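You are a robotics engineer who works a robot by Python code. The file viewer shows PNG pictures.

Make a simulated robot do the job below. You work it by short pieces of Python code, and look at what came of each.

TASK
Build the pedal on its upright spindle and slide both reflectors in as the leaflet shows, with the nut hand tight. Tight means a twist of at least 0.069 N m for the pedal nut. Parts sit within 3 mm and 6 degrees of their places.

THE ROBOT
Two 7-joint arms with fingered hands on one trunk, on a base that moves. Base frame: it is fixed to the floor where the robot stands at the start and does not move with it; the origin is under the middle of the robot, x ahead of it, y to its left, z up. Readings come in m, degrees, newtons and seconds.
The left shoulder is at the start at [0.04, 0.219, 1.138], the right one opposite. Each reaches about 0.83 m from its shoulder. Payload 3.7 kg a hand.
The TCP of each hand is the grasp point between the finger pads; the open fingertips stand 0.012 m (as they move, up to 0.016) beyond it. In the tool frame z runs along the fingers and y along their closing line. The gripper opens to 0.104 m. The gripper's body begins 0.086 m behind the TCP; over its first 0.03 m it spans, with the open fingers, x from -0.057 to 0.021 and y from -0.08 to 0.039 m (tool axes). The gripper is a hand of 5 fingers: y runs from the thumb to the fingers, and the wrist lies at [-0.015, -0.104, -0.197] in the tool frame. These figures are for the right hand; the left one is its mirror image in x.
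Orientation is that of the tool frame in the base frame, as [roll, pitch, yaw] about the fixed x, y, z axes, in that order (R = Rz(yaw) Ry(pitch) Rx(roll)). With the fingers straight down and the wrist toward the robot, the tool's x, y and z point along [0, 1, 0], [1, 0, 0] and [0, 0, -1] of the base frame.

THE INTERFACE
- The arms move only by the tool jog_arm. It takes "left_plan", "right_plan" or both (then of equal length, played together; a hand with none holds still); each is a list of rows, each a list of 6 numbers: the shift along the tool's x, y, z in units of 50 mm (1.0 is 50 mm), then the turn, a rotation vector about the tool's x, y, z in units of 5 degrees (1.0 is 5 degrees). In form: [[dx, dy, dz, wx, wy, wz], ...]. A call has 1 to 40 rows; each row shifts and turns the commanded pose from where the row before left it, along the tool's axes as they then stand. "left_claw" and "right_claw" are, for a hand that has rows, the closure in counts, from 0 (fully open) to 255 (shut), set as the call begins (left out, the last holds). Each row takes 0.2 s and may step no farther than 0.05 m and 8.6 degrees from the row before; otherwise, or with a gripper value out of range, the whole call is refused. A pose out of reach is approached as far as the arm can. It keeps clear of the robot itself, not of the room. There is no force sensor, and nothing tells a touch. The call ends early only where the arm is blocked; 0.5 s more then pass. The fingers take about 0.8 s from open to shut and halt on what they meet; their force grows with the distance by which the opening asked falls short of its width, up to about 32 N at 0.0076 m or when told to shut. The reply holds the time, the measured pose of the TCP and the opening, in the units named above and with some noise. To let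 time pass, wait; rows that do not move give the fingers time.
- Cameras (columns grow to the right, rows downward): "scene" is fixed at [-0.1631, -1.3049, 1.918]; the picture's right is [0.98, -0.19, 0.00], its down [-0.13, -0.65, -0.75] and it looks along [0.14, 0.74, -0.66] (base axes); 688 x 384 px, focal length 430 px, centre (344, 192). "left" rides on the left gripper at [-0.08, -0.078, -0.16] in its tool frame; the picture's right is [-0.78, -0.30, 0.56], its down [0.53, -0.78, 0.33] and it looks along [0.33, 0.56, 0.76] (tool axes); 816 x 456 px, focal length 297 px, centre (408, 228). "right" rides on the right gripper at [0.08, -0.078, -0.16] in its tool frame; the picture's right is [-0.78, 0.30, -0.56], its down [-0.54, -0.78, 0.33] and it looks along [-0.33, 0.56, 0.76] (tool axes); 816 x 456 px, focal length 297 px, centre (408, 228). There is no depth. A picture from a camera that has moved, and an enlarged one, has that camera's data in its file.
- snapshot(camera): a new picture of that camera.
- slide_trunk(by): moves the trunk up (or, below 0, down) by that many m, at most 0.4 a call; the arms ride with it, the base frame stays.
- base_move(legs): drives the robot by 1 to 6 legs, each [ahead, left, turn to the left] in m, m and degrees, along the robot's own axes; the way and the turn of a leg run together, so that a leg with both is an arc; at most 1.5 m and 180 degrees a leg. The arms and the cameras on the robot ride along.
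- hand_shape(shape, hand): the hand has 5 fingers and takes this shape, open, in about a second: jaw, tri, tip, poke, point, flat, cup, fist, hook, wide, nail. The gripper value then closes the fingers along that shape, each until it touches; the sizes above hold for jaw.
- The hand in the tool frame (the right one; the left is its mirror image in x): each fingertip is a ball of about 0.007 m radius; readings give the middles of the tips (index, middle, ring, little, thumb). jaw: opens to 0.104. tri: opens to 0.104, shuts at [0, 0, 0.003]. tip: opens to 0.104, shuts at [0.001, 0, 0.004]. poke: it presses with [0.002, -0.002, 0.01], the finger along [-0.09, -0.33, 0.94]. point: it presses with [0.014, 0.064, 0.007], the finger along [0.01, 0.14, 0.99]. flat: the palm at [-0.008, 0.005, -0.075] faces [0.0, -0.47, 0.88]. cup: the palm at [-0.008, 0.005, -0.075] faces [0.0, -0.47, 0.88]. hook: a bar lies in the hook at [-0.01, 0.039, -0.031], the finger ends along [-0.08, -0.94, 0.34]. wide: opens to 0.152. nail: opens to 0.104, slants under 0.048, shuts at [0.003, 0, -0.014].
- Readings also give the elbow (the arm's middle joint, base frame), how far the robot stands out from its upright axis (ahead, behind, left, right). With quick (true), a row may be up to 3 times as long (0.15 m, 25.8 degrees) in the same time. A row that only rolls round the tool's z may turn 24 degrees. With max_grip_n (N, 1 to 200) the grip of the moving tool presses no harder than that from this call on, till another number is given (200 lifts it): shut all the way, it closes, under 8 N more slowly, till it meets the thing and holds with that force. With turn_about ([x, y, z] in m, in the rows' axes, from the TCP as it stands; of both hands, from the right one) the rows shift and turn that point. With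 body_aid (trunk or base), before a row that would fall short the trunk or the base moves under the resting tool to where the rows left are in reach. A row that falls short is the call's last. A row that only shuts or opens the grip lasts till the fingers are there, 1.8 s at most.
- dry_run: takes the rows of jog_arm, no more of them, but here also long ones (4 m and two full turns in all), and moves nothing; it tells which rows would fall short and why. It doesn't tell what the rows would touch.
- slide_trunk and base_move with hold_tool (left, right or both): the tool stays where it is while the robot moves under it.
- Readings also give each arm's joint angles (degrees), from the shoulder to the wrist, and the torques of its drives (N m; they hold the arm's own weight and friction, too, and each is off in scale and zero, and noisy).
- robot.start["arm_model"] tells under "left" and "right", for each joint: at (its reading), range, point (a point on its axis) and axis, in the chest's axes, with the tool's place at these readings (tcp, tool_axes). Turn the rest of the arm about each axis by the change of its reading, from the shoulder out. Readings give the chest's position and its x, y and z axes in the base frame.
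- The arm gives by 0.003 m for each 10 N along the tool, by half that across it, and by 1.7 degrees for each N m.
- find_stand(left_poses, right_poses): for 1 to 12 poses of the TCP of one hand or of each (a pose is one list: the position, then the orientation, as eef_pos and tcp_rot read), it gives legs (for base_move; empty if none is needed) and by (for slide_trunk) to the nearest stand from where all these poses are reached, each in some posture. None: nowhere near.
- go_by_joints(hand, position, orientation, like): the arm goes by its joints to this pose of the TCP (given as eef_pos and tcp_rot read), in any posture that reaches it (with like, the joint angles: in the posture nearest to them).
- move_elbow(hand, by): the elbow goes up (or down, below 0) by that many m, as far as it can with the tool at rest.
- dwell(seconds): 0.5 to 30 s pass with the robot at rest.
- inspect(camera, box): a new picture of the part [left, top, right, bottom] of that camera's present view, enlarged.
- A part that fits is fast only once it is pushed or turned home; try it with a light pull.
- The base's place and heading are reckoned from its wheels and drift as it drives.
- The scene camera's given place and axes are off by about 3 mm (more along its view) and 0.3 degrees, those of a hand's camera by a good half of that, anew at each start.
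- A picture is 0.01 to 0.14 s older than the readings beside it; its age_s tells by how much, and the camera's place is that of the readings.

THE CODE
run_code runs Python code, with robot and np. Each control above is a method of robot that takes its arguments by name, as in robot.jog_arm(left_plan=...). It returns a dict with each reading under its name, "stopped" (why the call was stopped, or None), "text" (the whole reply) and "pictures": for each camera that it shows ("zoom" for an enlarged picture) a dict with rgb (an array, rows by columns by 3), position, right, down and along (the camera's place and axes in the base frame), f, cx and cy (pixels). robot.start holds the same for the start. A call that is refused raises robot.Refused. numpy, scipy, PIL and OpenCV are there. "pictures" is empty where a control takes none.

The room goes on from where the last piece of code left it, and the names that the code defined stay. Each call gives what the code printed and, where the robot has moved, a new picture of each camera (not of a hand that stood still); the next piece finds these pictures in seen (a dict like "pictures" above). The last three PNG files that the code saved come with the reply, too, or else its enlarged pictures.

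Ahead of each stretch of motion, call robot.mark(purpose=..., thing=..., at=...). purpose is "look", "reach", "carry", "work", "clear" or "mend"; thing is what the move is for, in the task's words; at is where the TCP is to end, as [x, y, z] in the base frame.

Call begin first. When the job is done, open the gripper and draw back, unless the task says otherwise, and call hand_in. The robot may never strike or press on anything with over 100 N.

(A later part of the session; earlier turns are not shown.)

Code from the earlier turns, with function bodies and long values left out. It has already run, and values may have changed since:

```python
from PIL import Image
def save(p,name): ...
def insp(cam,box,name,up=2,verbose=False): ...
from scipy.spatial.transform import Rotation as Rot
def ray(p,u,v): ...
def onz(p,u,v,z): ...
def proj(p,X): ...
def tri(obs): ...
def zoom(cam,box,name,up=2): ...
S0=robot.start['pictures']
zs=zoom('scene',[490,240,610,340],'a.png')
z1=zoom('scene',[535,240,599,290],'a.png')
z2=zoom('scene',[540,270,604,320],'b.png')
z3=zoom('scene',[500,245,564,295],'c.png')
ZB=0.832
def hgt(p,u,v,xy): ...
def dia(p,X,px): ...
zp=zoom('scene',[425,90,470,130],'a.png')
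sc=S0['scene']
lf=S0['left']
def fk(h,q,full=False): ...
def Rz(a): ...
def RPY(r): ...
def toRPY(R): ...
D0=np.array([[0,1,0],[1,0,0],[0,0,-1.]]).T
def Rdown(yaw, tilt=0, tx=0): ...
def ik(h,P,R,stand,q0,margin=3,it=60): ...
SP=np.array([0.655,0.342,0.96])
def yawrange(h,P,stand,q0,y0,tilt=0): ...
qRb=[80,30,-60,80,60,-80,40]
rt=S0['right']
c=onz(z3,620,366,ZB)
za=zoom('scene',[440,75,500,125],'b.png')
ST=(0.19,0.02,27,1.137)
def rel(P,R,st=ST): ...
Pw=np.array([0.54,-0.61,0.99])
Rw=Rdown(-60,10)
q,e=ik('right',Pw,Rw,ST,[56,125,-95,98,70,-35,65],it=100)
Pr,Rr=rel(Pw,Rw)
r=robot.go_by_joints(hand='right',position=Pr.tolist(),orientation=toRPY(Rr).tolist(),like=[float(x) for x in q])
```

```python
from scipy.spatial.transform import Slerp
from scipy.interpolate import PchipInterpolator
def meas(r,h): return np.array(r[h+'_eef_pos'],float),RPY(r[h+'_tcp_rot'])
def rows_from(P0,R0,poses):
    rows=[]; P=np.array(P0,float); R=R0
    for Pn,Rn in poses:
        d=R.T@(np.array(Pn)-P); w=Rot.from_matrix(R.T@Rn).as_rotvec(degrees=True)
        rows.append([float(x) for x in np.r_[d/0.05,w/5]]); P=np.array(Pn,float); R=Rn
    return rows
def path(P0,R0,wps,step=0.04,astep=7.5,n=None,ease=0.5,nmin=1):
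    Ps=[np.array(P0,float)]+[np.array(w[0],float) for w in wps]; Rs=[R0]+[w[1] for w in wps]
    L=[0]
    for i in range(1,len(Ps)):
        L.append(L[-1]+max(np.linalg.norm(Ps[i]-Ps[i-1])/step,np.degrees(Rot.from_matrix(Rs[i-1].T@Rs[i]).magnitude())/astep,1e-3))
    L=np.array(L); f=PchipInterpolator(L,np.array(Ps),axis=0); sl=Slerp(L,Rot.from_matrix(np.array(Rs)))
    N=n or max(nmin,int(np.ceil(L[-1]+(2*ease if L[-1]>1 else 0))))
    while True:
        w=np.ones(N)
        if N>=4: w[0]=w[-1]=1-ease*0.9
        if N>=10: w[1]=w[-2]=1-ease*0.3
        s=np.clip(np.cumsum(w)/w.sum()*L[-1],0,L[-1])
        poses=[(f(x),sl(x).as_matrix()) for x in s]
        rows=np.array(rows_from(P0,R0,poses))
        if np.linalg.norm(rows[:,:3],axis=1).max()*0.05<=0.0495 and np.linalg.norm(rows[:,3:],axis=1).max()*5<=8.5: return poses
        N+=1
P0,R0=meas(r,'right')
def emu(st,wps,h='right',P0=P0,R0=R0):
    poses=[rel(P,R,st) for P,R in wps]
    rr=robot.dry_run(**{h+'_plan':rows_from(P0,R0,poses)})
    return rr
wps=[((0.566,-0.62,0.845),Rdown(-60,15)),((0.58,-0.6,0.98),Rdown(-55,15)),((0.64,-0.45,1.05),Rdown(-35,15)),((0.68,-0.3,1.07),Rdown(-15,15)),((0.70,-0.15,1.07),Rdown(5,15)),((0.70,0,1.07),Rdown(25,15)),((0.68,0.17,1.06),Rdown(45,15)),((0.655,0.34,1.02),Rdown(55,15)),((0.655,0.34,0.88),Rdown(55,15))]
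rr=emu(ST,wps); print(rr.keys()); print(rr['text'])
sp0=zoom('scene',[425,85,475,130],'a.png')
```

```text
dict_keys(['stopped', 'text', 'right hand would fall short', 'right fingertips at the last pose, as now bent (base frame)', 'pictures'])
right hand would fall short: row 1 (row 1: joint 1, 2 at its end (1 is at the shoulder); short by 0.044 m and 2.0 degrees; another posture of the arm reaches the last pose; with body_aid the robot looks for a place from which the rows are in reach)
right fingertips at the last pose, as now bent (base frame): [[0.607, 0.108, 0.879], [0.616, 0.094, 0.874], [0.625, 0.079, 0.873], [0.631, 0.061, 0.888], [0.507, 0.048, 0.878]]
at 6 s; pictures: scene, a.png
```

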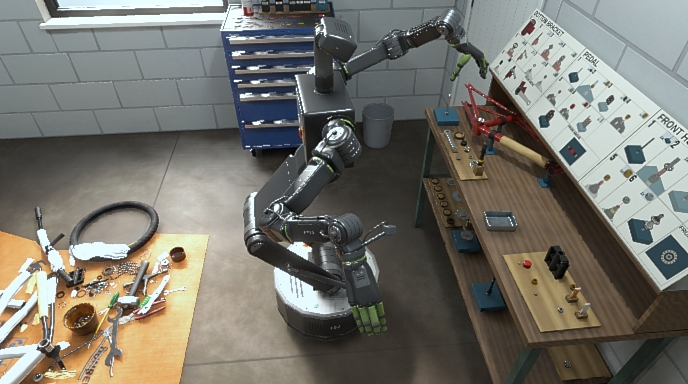

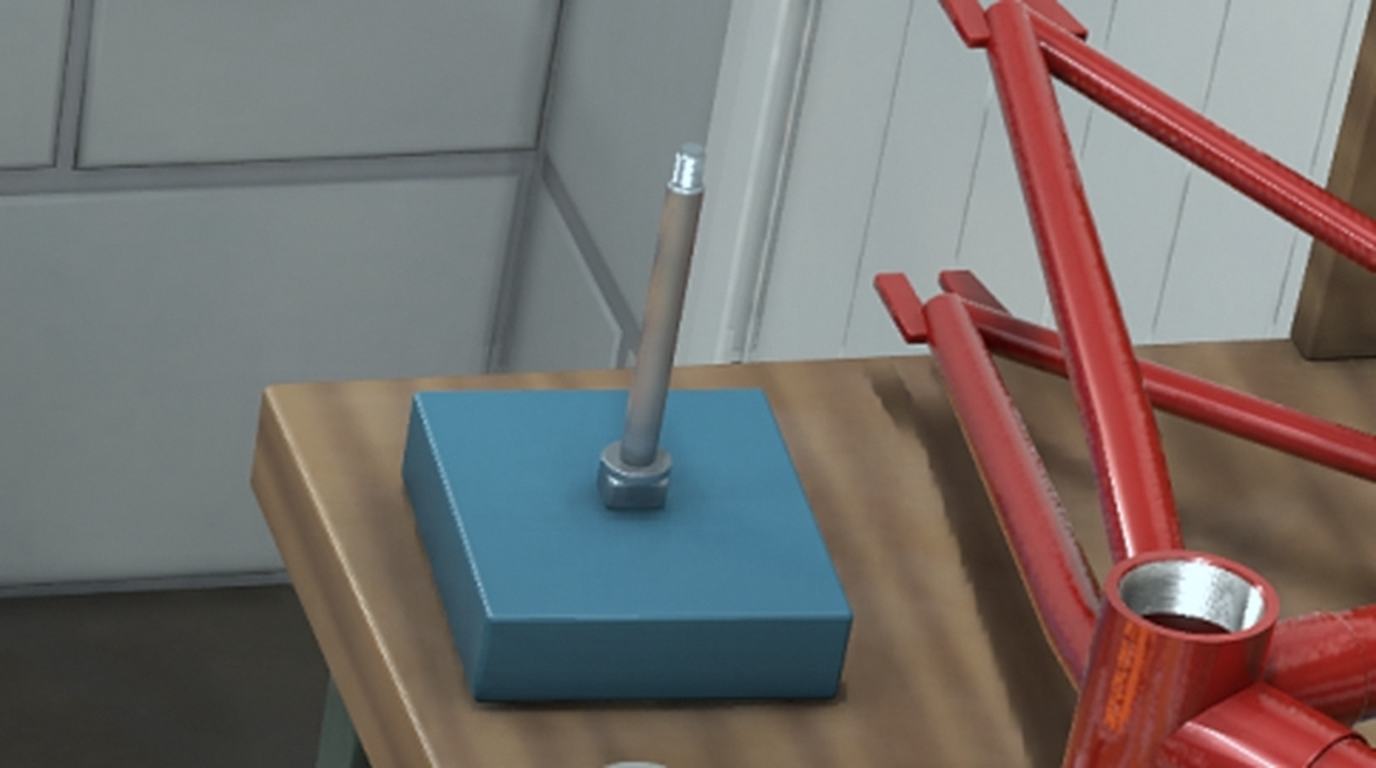

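```python
for z in (0.85,):
    cs=[onz(sp0,*q,z) for q in [(415,394),(763,390),(851,615),(490,617)]]; print(cs,np.mean(cs,0))
print('block bottom',onz(sp0,477,701,0.826),onz(sp0,838,696,0.826))
def short(rr): 
    return rr['right hand would fall short'] if 'right hand would fall short' in rr else rr['text']
for st in [(0.19,0.02,20,1.137),(0.17,0.02,20,1.137),(0.19,0.04,15,1.137),(0.19,0.05,20,1.137),(0.15,0.03,22,1.137)]:
    print(st,short(emu(st,wps)))
```

```text
[array([0.6105, 0.4038, 0.85  ]), array([0.7078, 0.3872, 0.85  ]), array([0.6863, 0.2707, 0.85  ]), array([0.59  , 0.2884, 0.85  ])] [0.6487 0.3375 0.85  ]
block bottom [0.5885 0.2844 0.826 ] [0.686  0.2681 0.826 ]
(0.19, 0.02, 20, 1.137) row 8, 9 (row 8: the arm would meet the other arm; short by 0.076 m and 5.0 degrees; another posture of the arm reaches the last pose; with body_aid the robot looks for a place from which the rows are in reach)
(0.17, 0.02, 20, 1.137) row 8, 9 (row 8: the arm would meet the other arm; short by 0.067 m and 4.0 degrees; another posture of the arm reaches the last pose; with body_aid the robot looks for a place from which the rows are in reach)
(0.19, 0.04, 15, 1.137) row 8, 9 (row 8: the arm would meet the other arm; short by 0.099 m and 6.0 degrees; another posture of the arm reaches the last pose; with body_aid the robot looks for a place from which the rows are in reach)
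(0.19, 0.05, 20, 1.137) row 8, 9 (row 8: the arm would meet the other arm; short by 0.047 m and 3.0 degrees; another posture of the arm reaches the last pose; with body_aid the robot looks for a place from which the rows are in reach)
(0.15, 0.03, 22, 1.137) every row is in reach
right fingertips at the last pose, as now bent (base frame): [[0.629, 0.136, 0.879], [0.639, 0.123, 0.874], [0.649, 0.109, 0.873], [0.657, 0.091, 0.888], [0.534, 0.067, 0.878]]
at 6 s; pictures: scene
```

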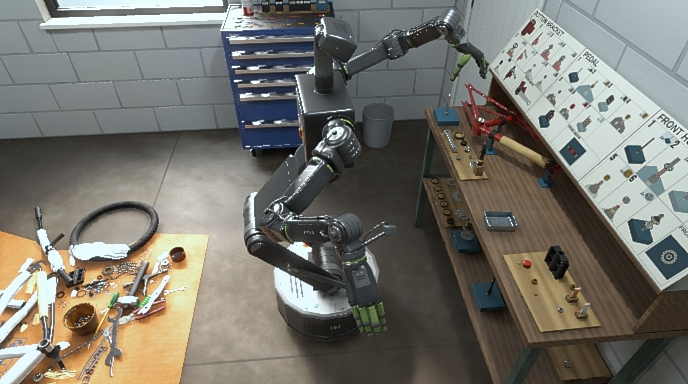

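```python
PL0,RL0=meas(r,'left')
SPXY=np.array([0.649,0.3375])
def emu2(st,wr,wl):
    pr=[rel(P,R,st) for P,R in wr]; pl=[rel(P,R,st) for P,R in wl]
    while len(pl)<len(pr): pl.append(pl[-1])
    rr=robot.dry_run(right_plan=rows_from(P0,R0,pr),left_plan=rows_from(PL0,RL0,pl))
    return ' | '.join(l for l in rr['text'].split('\n') if 'fingertips' not in l)
wl=[((0.55,0.47,1.08),Rdown(-15)),((0.48,0.50,0.93),Rdown(-55,0,-15))]
print(Rdown(-55,0,-15))
def carry(t): return [((0.64,-0.45,1.05),Rdown(-35,t)),((0.70,-0.15,1.07),Rdown(5,t)),((0.68,0.17,1.06),Rdown(45,t))]
S=lambda z,y,t=0:((SPXY[0],SPXY[1],z),Rdown(y,t))
tests={
 'bush':[((0.566,-0.62,0.845),Rdown(-60,15)),((0.58,-0.6,0.98),Rdown(-55,15))]+carry(15)+[S(1.02,55,15),S(0.88,55,15)]+carry(0)[::-1]+[((0.65,-0.585,1.0),Rdown(-6)),((0.65,-0.585,0.9),Rdown(-6))],
 'body':[((0.65,-0.585,1.0),Rdown(-6)),((0.65,-0.585,0.9),Rdown(-6)),((0.65,-0.585,1.0),Rdown(-6))]+carry(0)+[S(1.07,-10),S(0.93,-10)],
 'body2':[((0.65,-0.585,1.0),Rdown(-96)),((0.65,-0.585,0.9),Rdown(-96)),((0.65,-0.585,1.0),Rdown(-96))]+carry(0)+[S(1.07,80),S(0.93,80)],
 'nut':[((0.589,-0.728,0.9),Rdown(-60)),((0.589,-0.728,0.84),Rdown(-60)),((0.589,-0.7,0.98),Rdown(-60))]+carry(0)+[S(1.0,60),S(0.955,120),S(0.955,60),S(0.955,0),S(0.955,60),S(0.955,120)],
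 'r2':[((0.636,-0.753,0.95),Rdown(-96,15)),((0.636,-0.753,0.885),Rdown(-96,15)),((0.61,-0.7,0.98),Rdown(-80,15))]+carry(15)+[((0.655,0.375,1.03),Rdown(80,15)),((0.655,0.375,0.95),Rdown(80,15))],
}
for st in [(0.15,0.03,22,1.137),(0.18,0.03,22,1.137),(0.20,0.04,20,1.137),(0.20,0.04,23,1.137)]:
    print(st)
    for k,w in tests.items():
        try: print('  ',k,emu2(st,w,wl))
        except robot.Refused as e: print('  ',k,'refused',e)
```

```text
[[ 0.8192  0.554   0.1485]
 [ 0.5736 -0.7912 -0.212 ]
 [ 0.      0.2588 -0.9659]]
(0.15, 0.03, 22, 1.137)
   bush every row is in reach
   body every row is in reach
   body2 every row is in reach
   nut every row is in reach
   r2 every row is in reach
(0.18, 0.03, 22, 1.137)
   bush every row is in reach
   body every row is in reach
   body2 every row is in reach
   nut every row is in reach
   r2 every row is in reach
(0.2, 0.04, 20, 1.137)
   bush every row is in reach
   body every row is in reach
   body2 every row is in reach
   nut every row is in reach
   r2 every row is in reach
(0.2, 0.04, 23, 1.137)
   bush every row is in reach
   body every row is in reach
   body2 every row is in reach
   nut every row is in reach
   r2 every row is in reach
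at 6 s; pictures: scene
```

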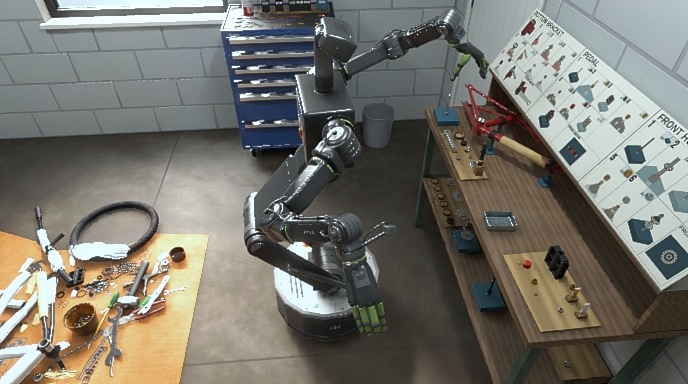

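```python
robot.mark(purpose='reach',thing='lower bush',at=[0.566,-0.62,0.845])
r=robot.base_move(legs=[[0.184,0,21]]); print(r['stopped'])
r=robot.hand_shape(shape='tip',hand='right'); print(r['text'])
```

```text
None
clock: 9.6
left_eef_pos: [0.6851, 0.2473, 1.2003]
left_tcp_rot: [-180.0, -0.1, 110.8]
left_gripper_width: 0.1037
left_shape: jaw
left_fingertips: [[-0.006, 0.058, 0.0031], [0.0109, 0.0585, 0.0041], [0.0279, 0.0602, -0.0005], [0.0434, 0.0569, -0.0184], [0.0004, -0.059, 0.0022]]
left_joint angles: [106.2, 10.6, -62.5, 73.6, 62.9, -105.1, 54.3]
left_joint torques: [15.72, 1.2, 4.93, -1.38, -0.35, 0.38, 0.1]
left_elbow: [0.4059, 0.3991, 1.2353]
right_eef_pos: [0.4613, -0.631, 0.9897]
right_tcp_rot: [-180.0, -10.0, 23.6]
right_gripper_width: 0.1019
right_shape: tip
right_fingertips: [[0.0002, 0.0558, 0.003], [-0.0087, -0.004, -0.0438], [-0.0254, -0.0077, -0.0505], [-0.0358, -0.0095, -0.0569], [0.0004, -0.0586, 0.0023]]
right_joint angles: [115.3, 144.9, -77.0, 104.6, 58.1, -86.3, 39.3]
right_joint torques: [-6.47, -5.55, 5.87, 2.03, -0.34, 0.73, -0.08]
right_elbow: [0.1561, -0.423, 1.0369]
trunk travel left (down, up): [-0.376, 0.095]
robot x, y, heading: [0.1803, 0.0318, 20.9]
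stands out: [0.624, 0.36, 0.334, 0.786]
chest position: [0.1818, 0.0312, 1.1391]
chest axes: [[0.9346, 0.3556, 0.0001], [-0.3556, 0.9346, 0.0021], [0.0006, -0.002, 1.0]]
at 10 s; pictures: scene, right, left
```

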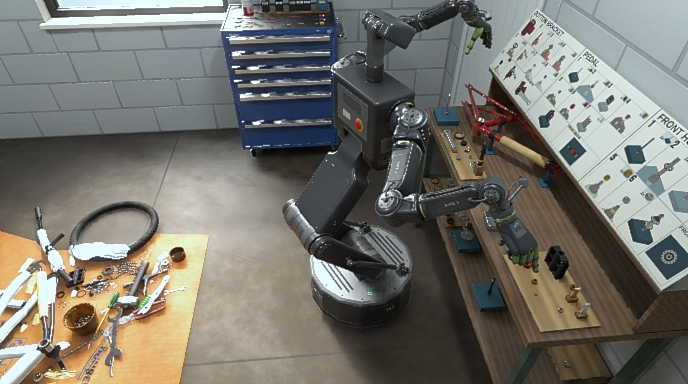

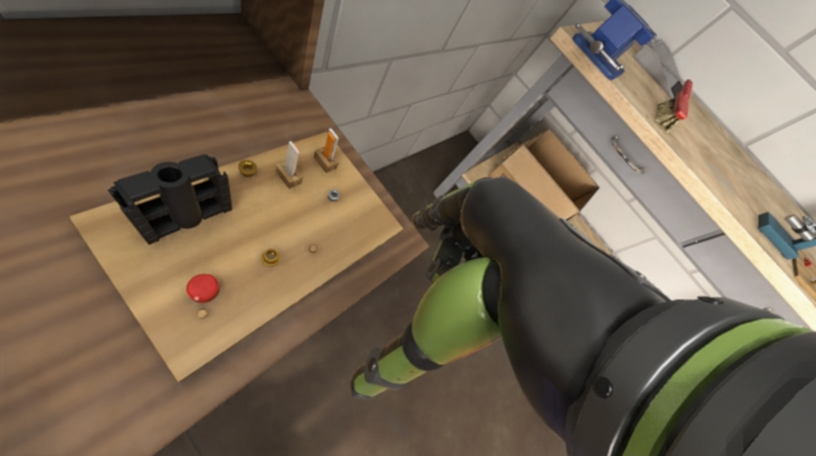

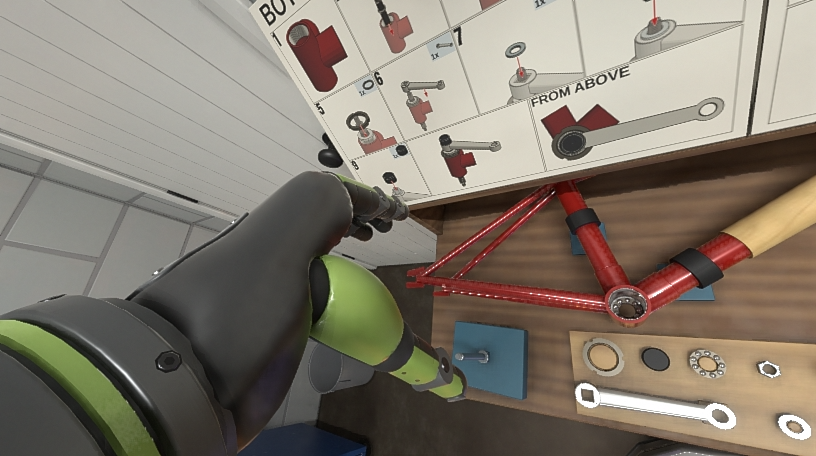

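```python
LOG={}
def Z(cam,box,name,up=2,key=None):
    rr=robot.inspect(camera=cam,box=[int(round(b)) for b in box]); p=rr['pictures']['zoom']
    im=Image.fromarray(np.asarray(p['rgb']).astype(np.uint8))
    if up!=1: im=im.resize((int(im.width*up),int(im.height*up)),Image.LANCZOS)
    if name: im.save(name)
    q=dict(p); q['f']=p['f']*up; q['cx']=p['cx']*up; q['cy']=p['cy']*up; q['rgb']=np.array(im); q['cam']=cam
    q['reading']={k:v for k,v in rr.items() if k not in('pictures','text')}
    if key: LOG[key]=q
    return q
A1=Z('right',[100,120,360,330],'a.png',2,'A1')
A2=Z('right',[225,120,361,270],'b.png',2,'A2')
L1=Z('left',[400,260,560,410],'c.png',2,'L1')
print(A1['reading'].keys()); print(A1['position'],A2['position'])
```

```text
dict_keys(['stopped', '2.17 times; it has an f, cx and cy of its own'])
[ 0.4767 -0.5398  1.1613] [ 0.4767 -0.5398  1.1613]
at 10 s; pictures: a.png, b.png, c.png
```

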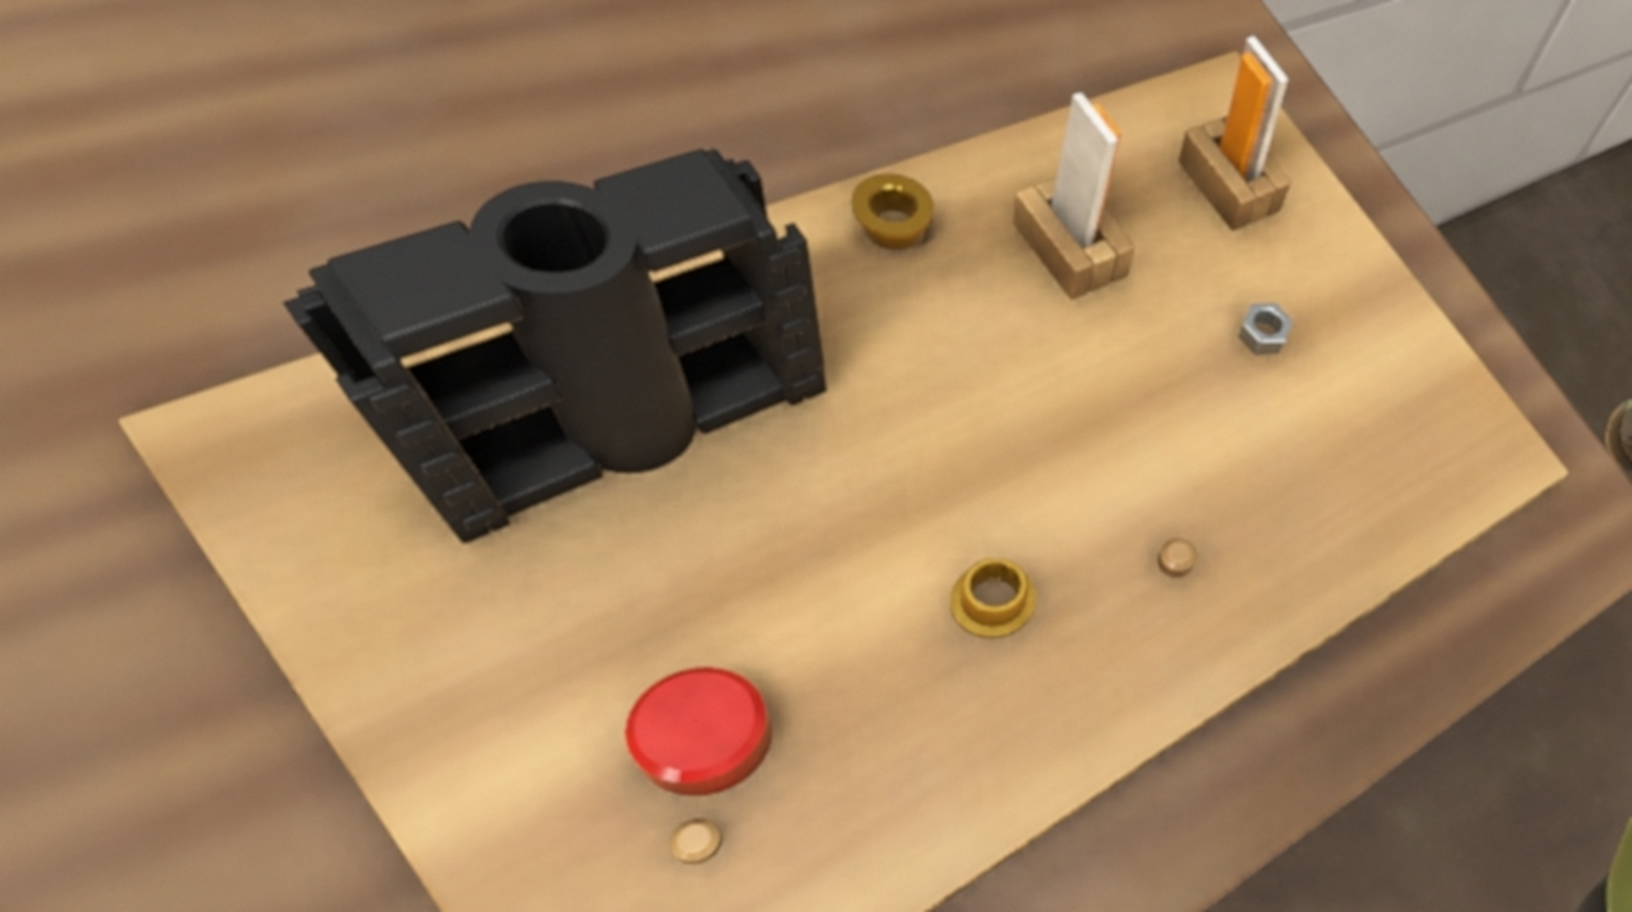

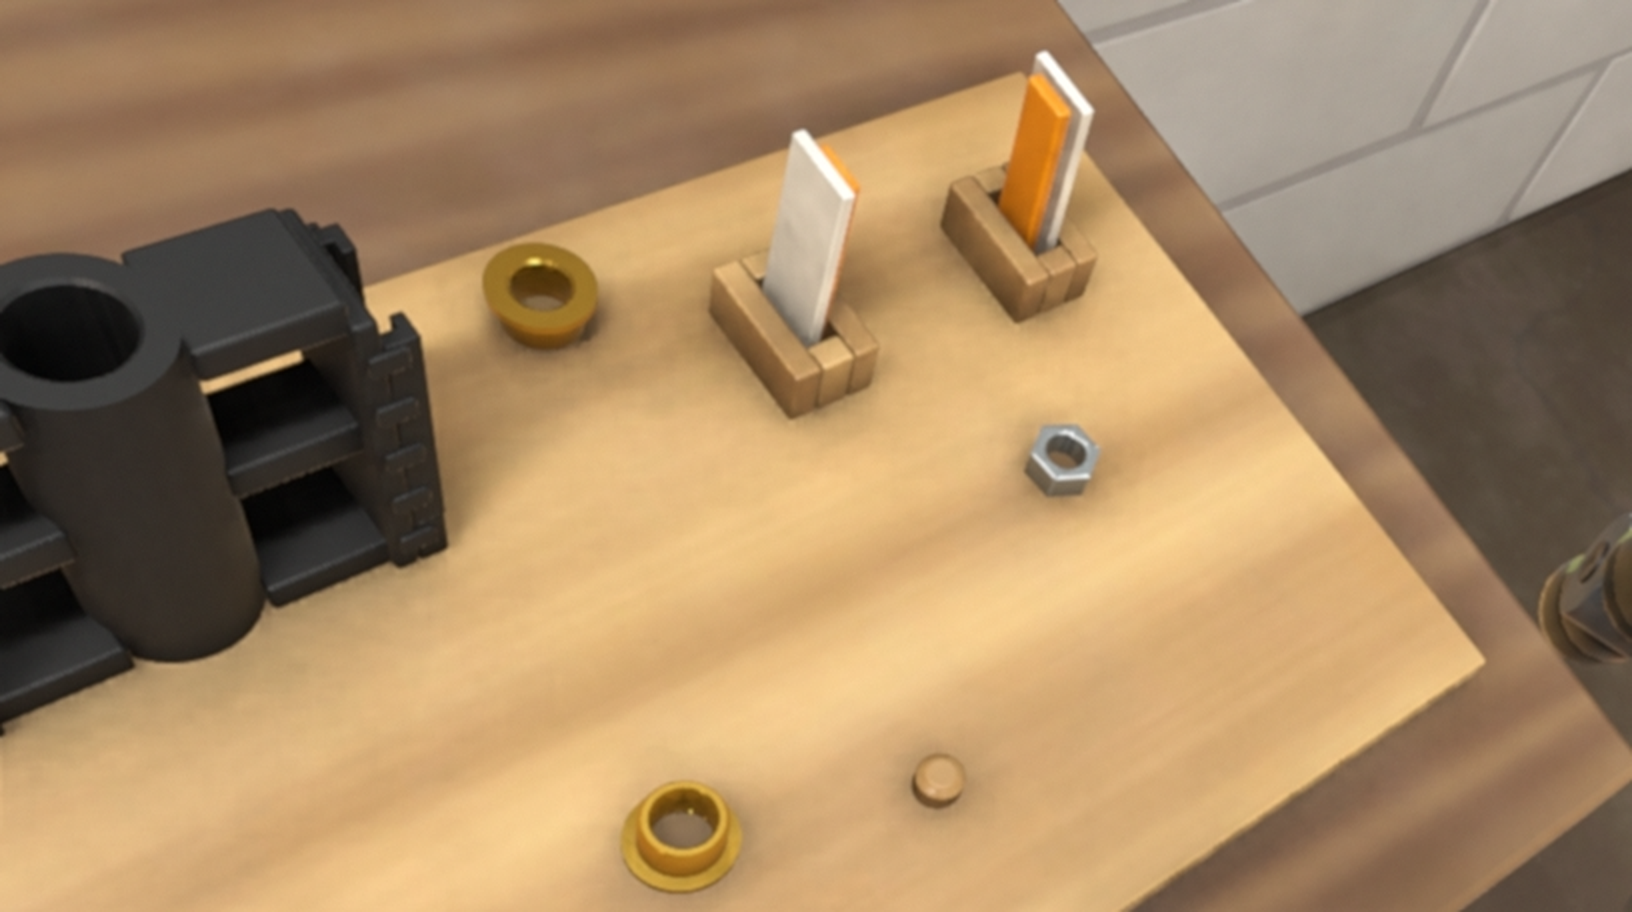

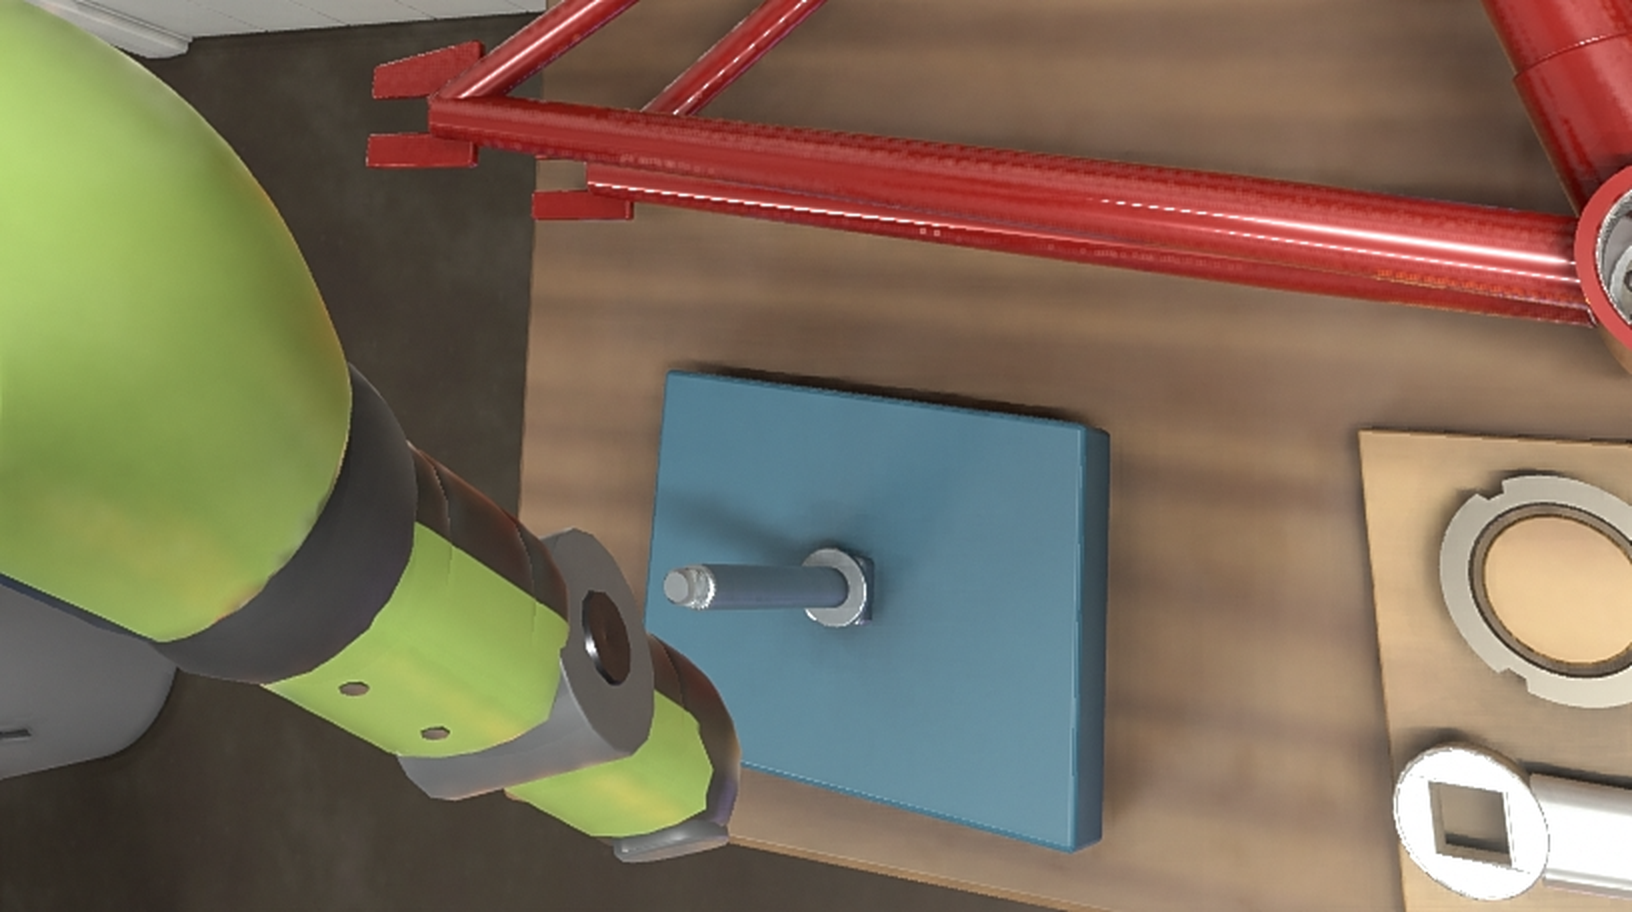

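```python
for n,obs in {'bush1top':[(A2,684,819),(z2,123,155)],'bush2top':[(A2,541,288),(z2,716,256)],'nut':[(A2,1066,453),(z2,522,606)],'cap':[(A1,698,722),(z3,625,270)],'bore':[(A1,555,236),(z1,597,200)],
   'peg2':[(A2,940,776),(z2,137,360)],'corner':[(A2,1484,660),(zs,617,706)],'r1a':[(A2,801,133),(z2,820,276)],'r1b':[(A2,847,197),(z2,739,283)],'r2a':[(A2,1044,55),(z2,971,518)],'r2b':[(A2,1087,112),(z2,888,525)],
   'sptop':[(L1,678,586),(sp0,691,150)],'blk1':[(L1,667,372),(sp0,763,390)],'blk2':[(L1,1085,427),(sp0,851,615)],'blk3':[(L1,1072,852),(sp0,490,617)],'drop':[(L1,368,150),(za,615,137)]}.items():
    X,e=tri(obs); print(n,X,np.round(e[0],4))
for i in range(4):
    rr=robot.snapshot(camera='right'); print(rr.keys() if i==0 else '',rr['pictures']['right']['position'],rr['pictures']['right']['along'])
```

```text
bush1top [ 0.5648 -0.6195  0.8437] 0.0017
bush2top [ 0.6672 -0.6634  0.8411] 0.0027
nut [ 0.5882 -0.7262  0.8375] 0.0022
cap [ 0.573  -0.5565  0.8499] 0.0019
bore [ 0.648  -0.5848  0.91  ] 0.0029
peg2 [ 0.5471 -0.6606  0.8365] 0.0016
corner [ 0.4989 -0.7762  0.8283] 0.0012
r1a [ 0.6467 -0.6998  0.8889] 0.0026
r1b [ 0.6316 -0.6981  0.8888] 0.0022
r2a [ 0.6426 -0.7527  0.8884] 0.0026
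r2b [ 0.6275 -0.751   0.8883] 0.0021
sptop [0.6434 0.3295 0.9631] 0.0008
blk1 [0.7018 0.3788 0.8561] 0.0016
blk2 [0.681  0.2637 0.8553] 0.0013
blk3 [0.5853 0.2813 0.8555] 0.0013
drop [0.7528 0.4156 0.9576] 0.0014
dict_keys(['stopped', 'text', 'taken', 'pictures']) [ 0.4767 -0.5398  1.1613] [ 0.0415 -0.5886 -0.8073]
 [ 0.4767 -0.5398  1.1613] [ 0.0415 -0.5886 -0.8073]
 [ 0.4767 -0.5398  1.1613] [ 0.0415 -0.5886 -0.8073]
 [ 0.4767 -0.5398  1.1613] [ 0.0415 -0.5886 -0.8073]
at 10 s; pictures: none, as the robot has not moved
```

```python
CMD={'right':list(meas(r,'right')),'left':list(meas(r,'left'))}
LAST={'r':r}
def yawtilt(R):
    y=np.degrees(np.arctan2(R[1,1],R[0,1])); e=Rot.from_matrix((Rz(y)@D0).T@R).as_euler('YXZ',degrees=True); return np.round([y,e[0],e[1]],2)
def report(rr,hs=('right',)):
    for h in hs:
        P,R=meas(rr,h); Pc,Rc=CMD[h]
        print(h,'t',rr['clock'],'stop',rr['stopped'],'P',P,'err mm',np.round((P-Pc)*1000,1),'ytt',yawtilt(R),'rot err',np.round(Rot.from_matrix(R@Rc.T).as_rotvec(degrees=True),2),'w',rr[h+'_gripper_width'])
        print('   q',rr[h+'_joint angles'],'tq',rr[h+'_joint torques'],'chest',rr['chest position'])
        ft=rr[h+'_fingertips']; print('   tips idx',ft[0],'mid',ft[1],'th',ft[4])
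def play(pr=None,pl=None,claw=None,lclaw=None,dry=False,quiet=False,**kw):
    a={}
    if pr is not None: a['right_plan']=rows_from(*CMD['right'],pr)
    if pl is not None: a['left_plan']=rows_from(*CMD['left'],pl)
    if dry:
        rr=robot.dry_run(**a); t=' | '.join(l for l in rr['text'].split('\n') if 'fingertips' not in l); print('dry:',t); return 'every row is in reach' in t
    if claw is not None: a['right_claw']=int(round(claw))
    if lclaw is not None: a['left_claw']=int(round(lclaw))
    rr=robot.jog_arm(**a,**kw); LAST['r']=rr
    if pr is not None: CMD['right']=[np.array(pr[-1][0]),pr[-1][1]]
    if pl is not None: CMD['left']=[np.array(pl[-1][0]),pl[-1][1]]
    if not quiet or rr['stopped']: report(rr,[h for h,p in (('right',pr),('left',pl)) if p is not None])
    if rr['stopped']: print(rr['text'])
    return rr
def cl(w): return float(np.clip(255*(1-w/0.103),0,255))
wl=[((0.57,0.43,1.10),Rdown(-22)),((0.525,0.48,0.905),Rdown(-55,0,-8))]
pl=path(*CMD['left'],wl)
pr=path(*CMD['right'],[((0.545,-0.615,0.945),Rdown(-64,20)),((0.565,-0.62,0.885),Rdown(-62,25))],n=len(pl))
print(len(pl),len(pr))
if play(pr,pl,dry=True):
    robot.mark(purpose='reach',thing='lower bush',at=[0.565,-0.62,0.845])
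    r=play(pr,pl,claw=cl(0.036),lclaw=225)
```

```text
13 13
dry: every row is in reach
right t 13.3 stop None P [ 0.5642 -0.6191  0.8859] err mm [-0.8  0.9  0.9] ytt [-61.9  24.8  -0. ] rot err [-0.09  0.18  0.1 ] w 0.0357
   q [130.8, 143.7, -98.5, 94.8, 56.5, -64.8, 39.5] tq [-4.43, -9.84, 5.83, 3.76, -0.08, 0.86, -0.05] chest [0.1813, 0.0313, 1.1376]
   tips idx [0.0002, 0.0247, 0.0038] mid [-0.0093, -0.0037, -0.0466] th [-0.0006, -0.0263, 0.0033]
left t 13.3 stop None P [0.5244 0.4822 0.9067] err mm [-0.6  2.2  1.7] ytt [-54.89  -0.1   -7.7 ] rot err [0.19 0.25 0.1 ] w 0.0123
   q [51.9, 61.0, -44.5, 85.5, 110.4, -76.4, -61.4] tq [12.01, 6.76, 6.48, 0.37, 1.04, 0.2, 0.1] chest [0.1813, 0.0313, 1.1376]
   tips idx [-0.0065, 0.0133, 0.004] mid [0.0112, 0.0128, 0.0029] th [0.0002, -0.0136, 0.0031]
at 13 s; pictures: scene, right, left
```

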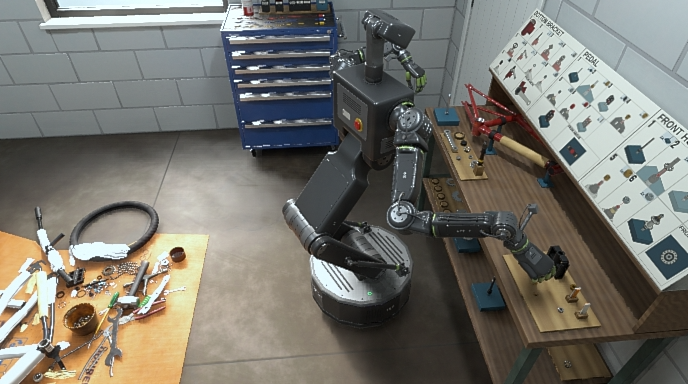

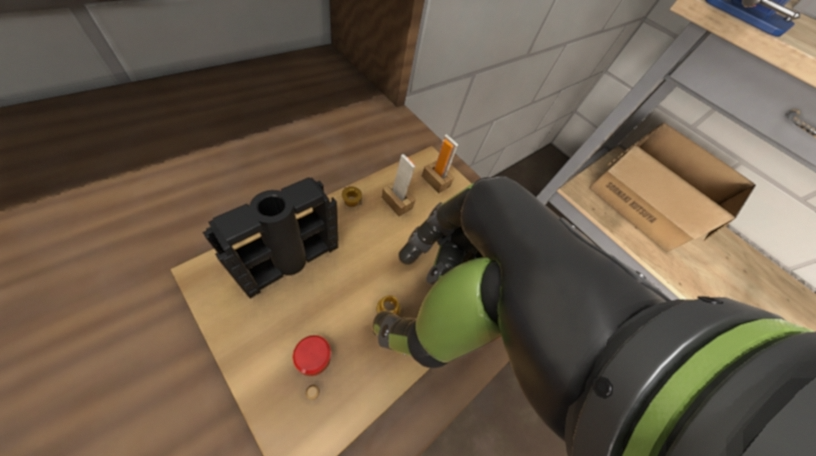

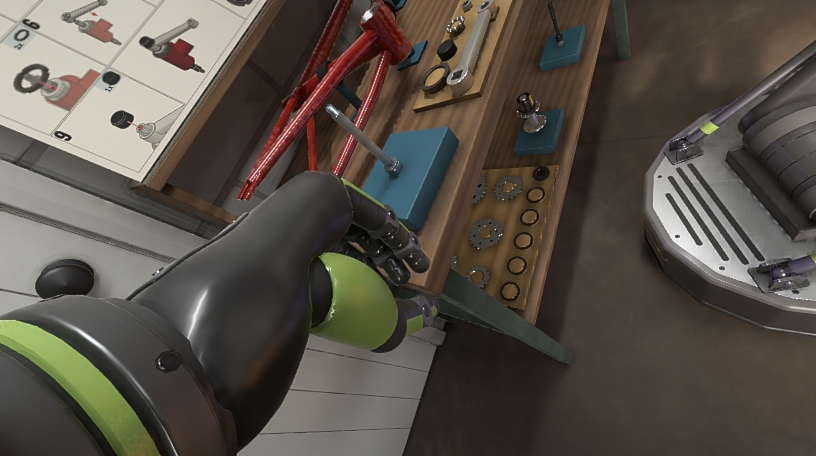

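```python
B1=Z('right',[320,265,456,341],'a.png',2,'B1')
B2=Z('right',[195,125,470,410],'b.png',2,'B2')
L2=Z('left',[300,85,470,235],'c.png',2,'L2')
```

```text
at 13 s; pictures: a.png, b.png, c.png
```

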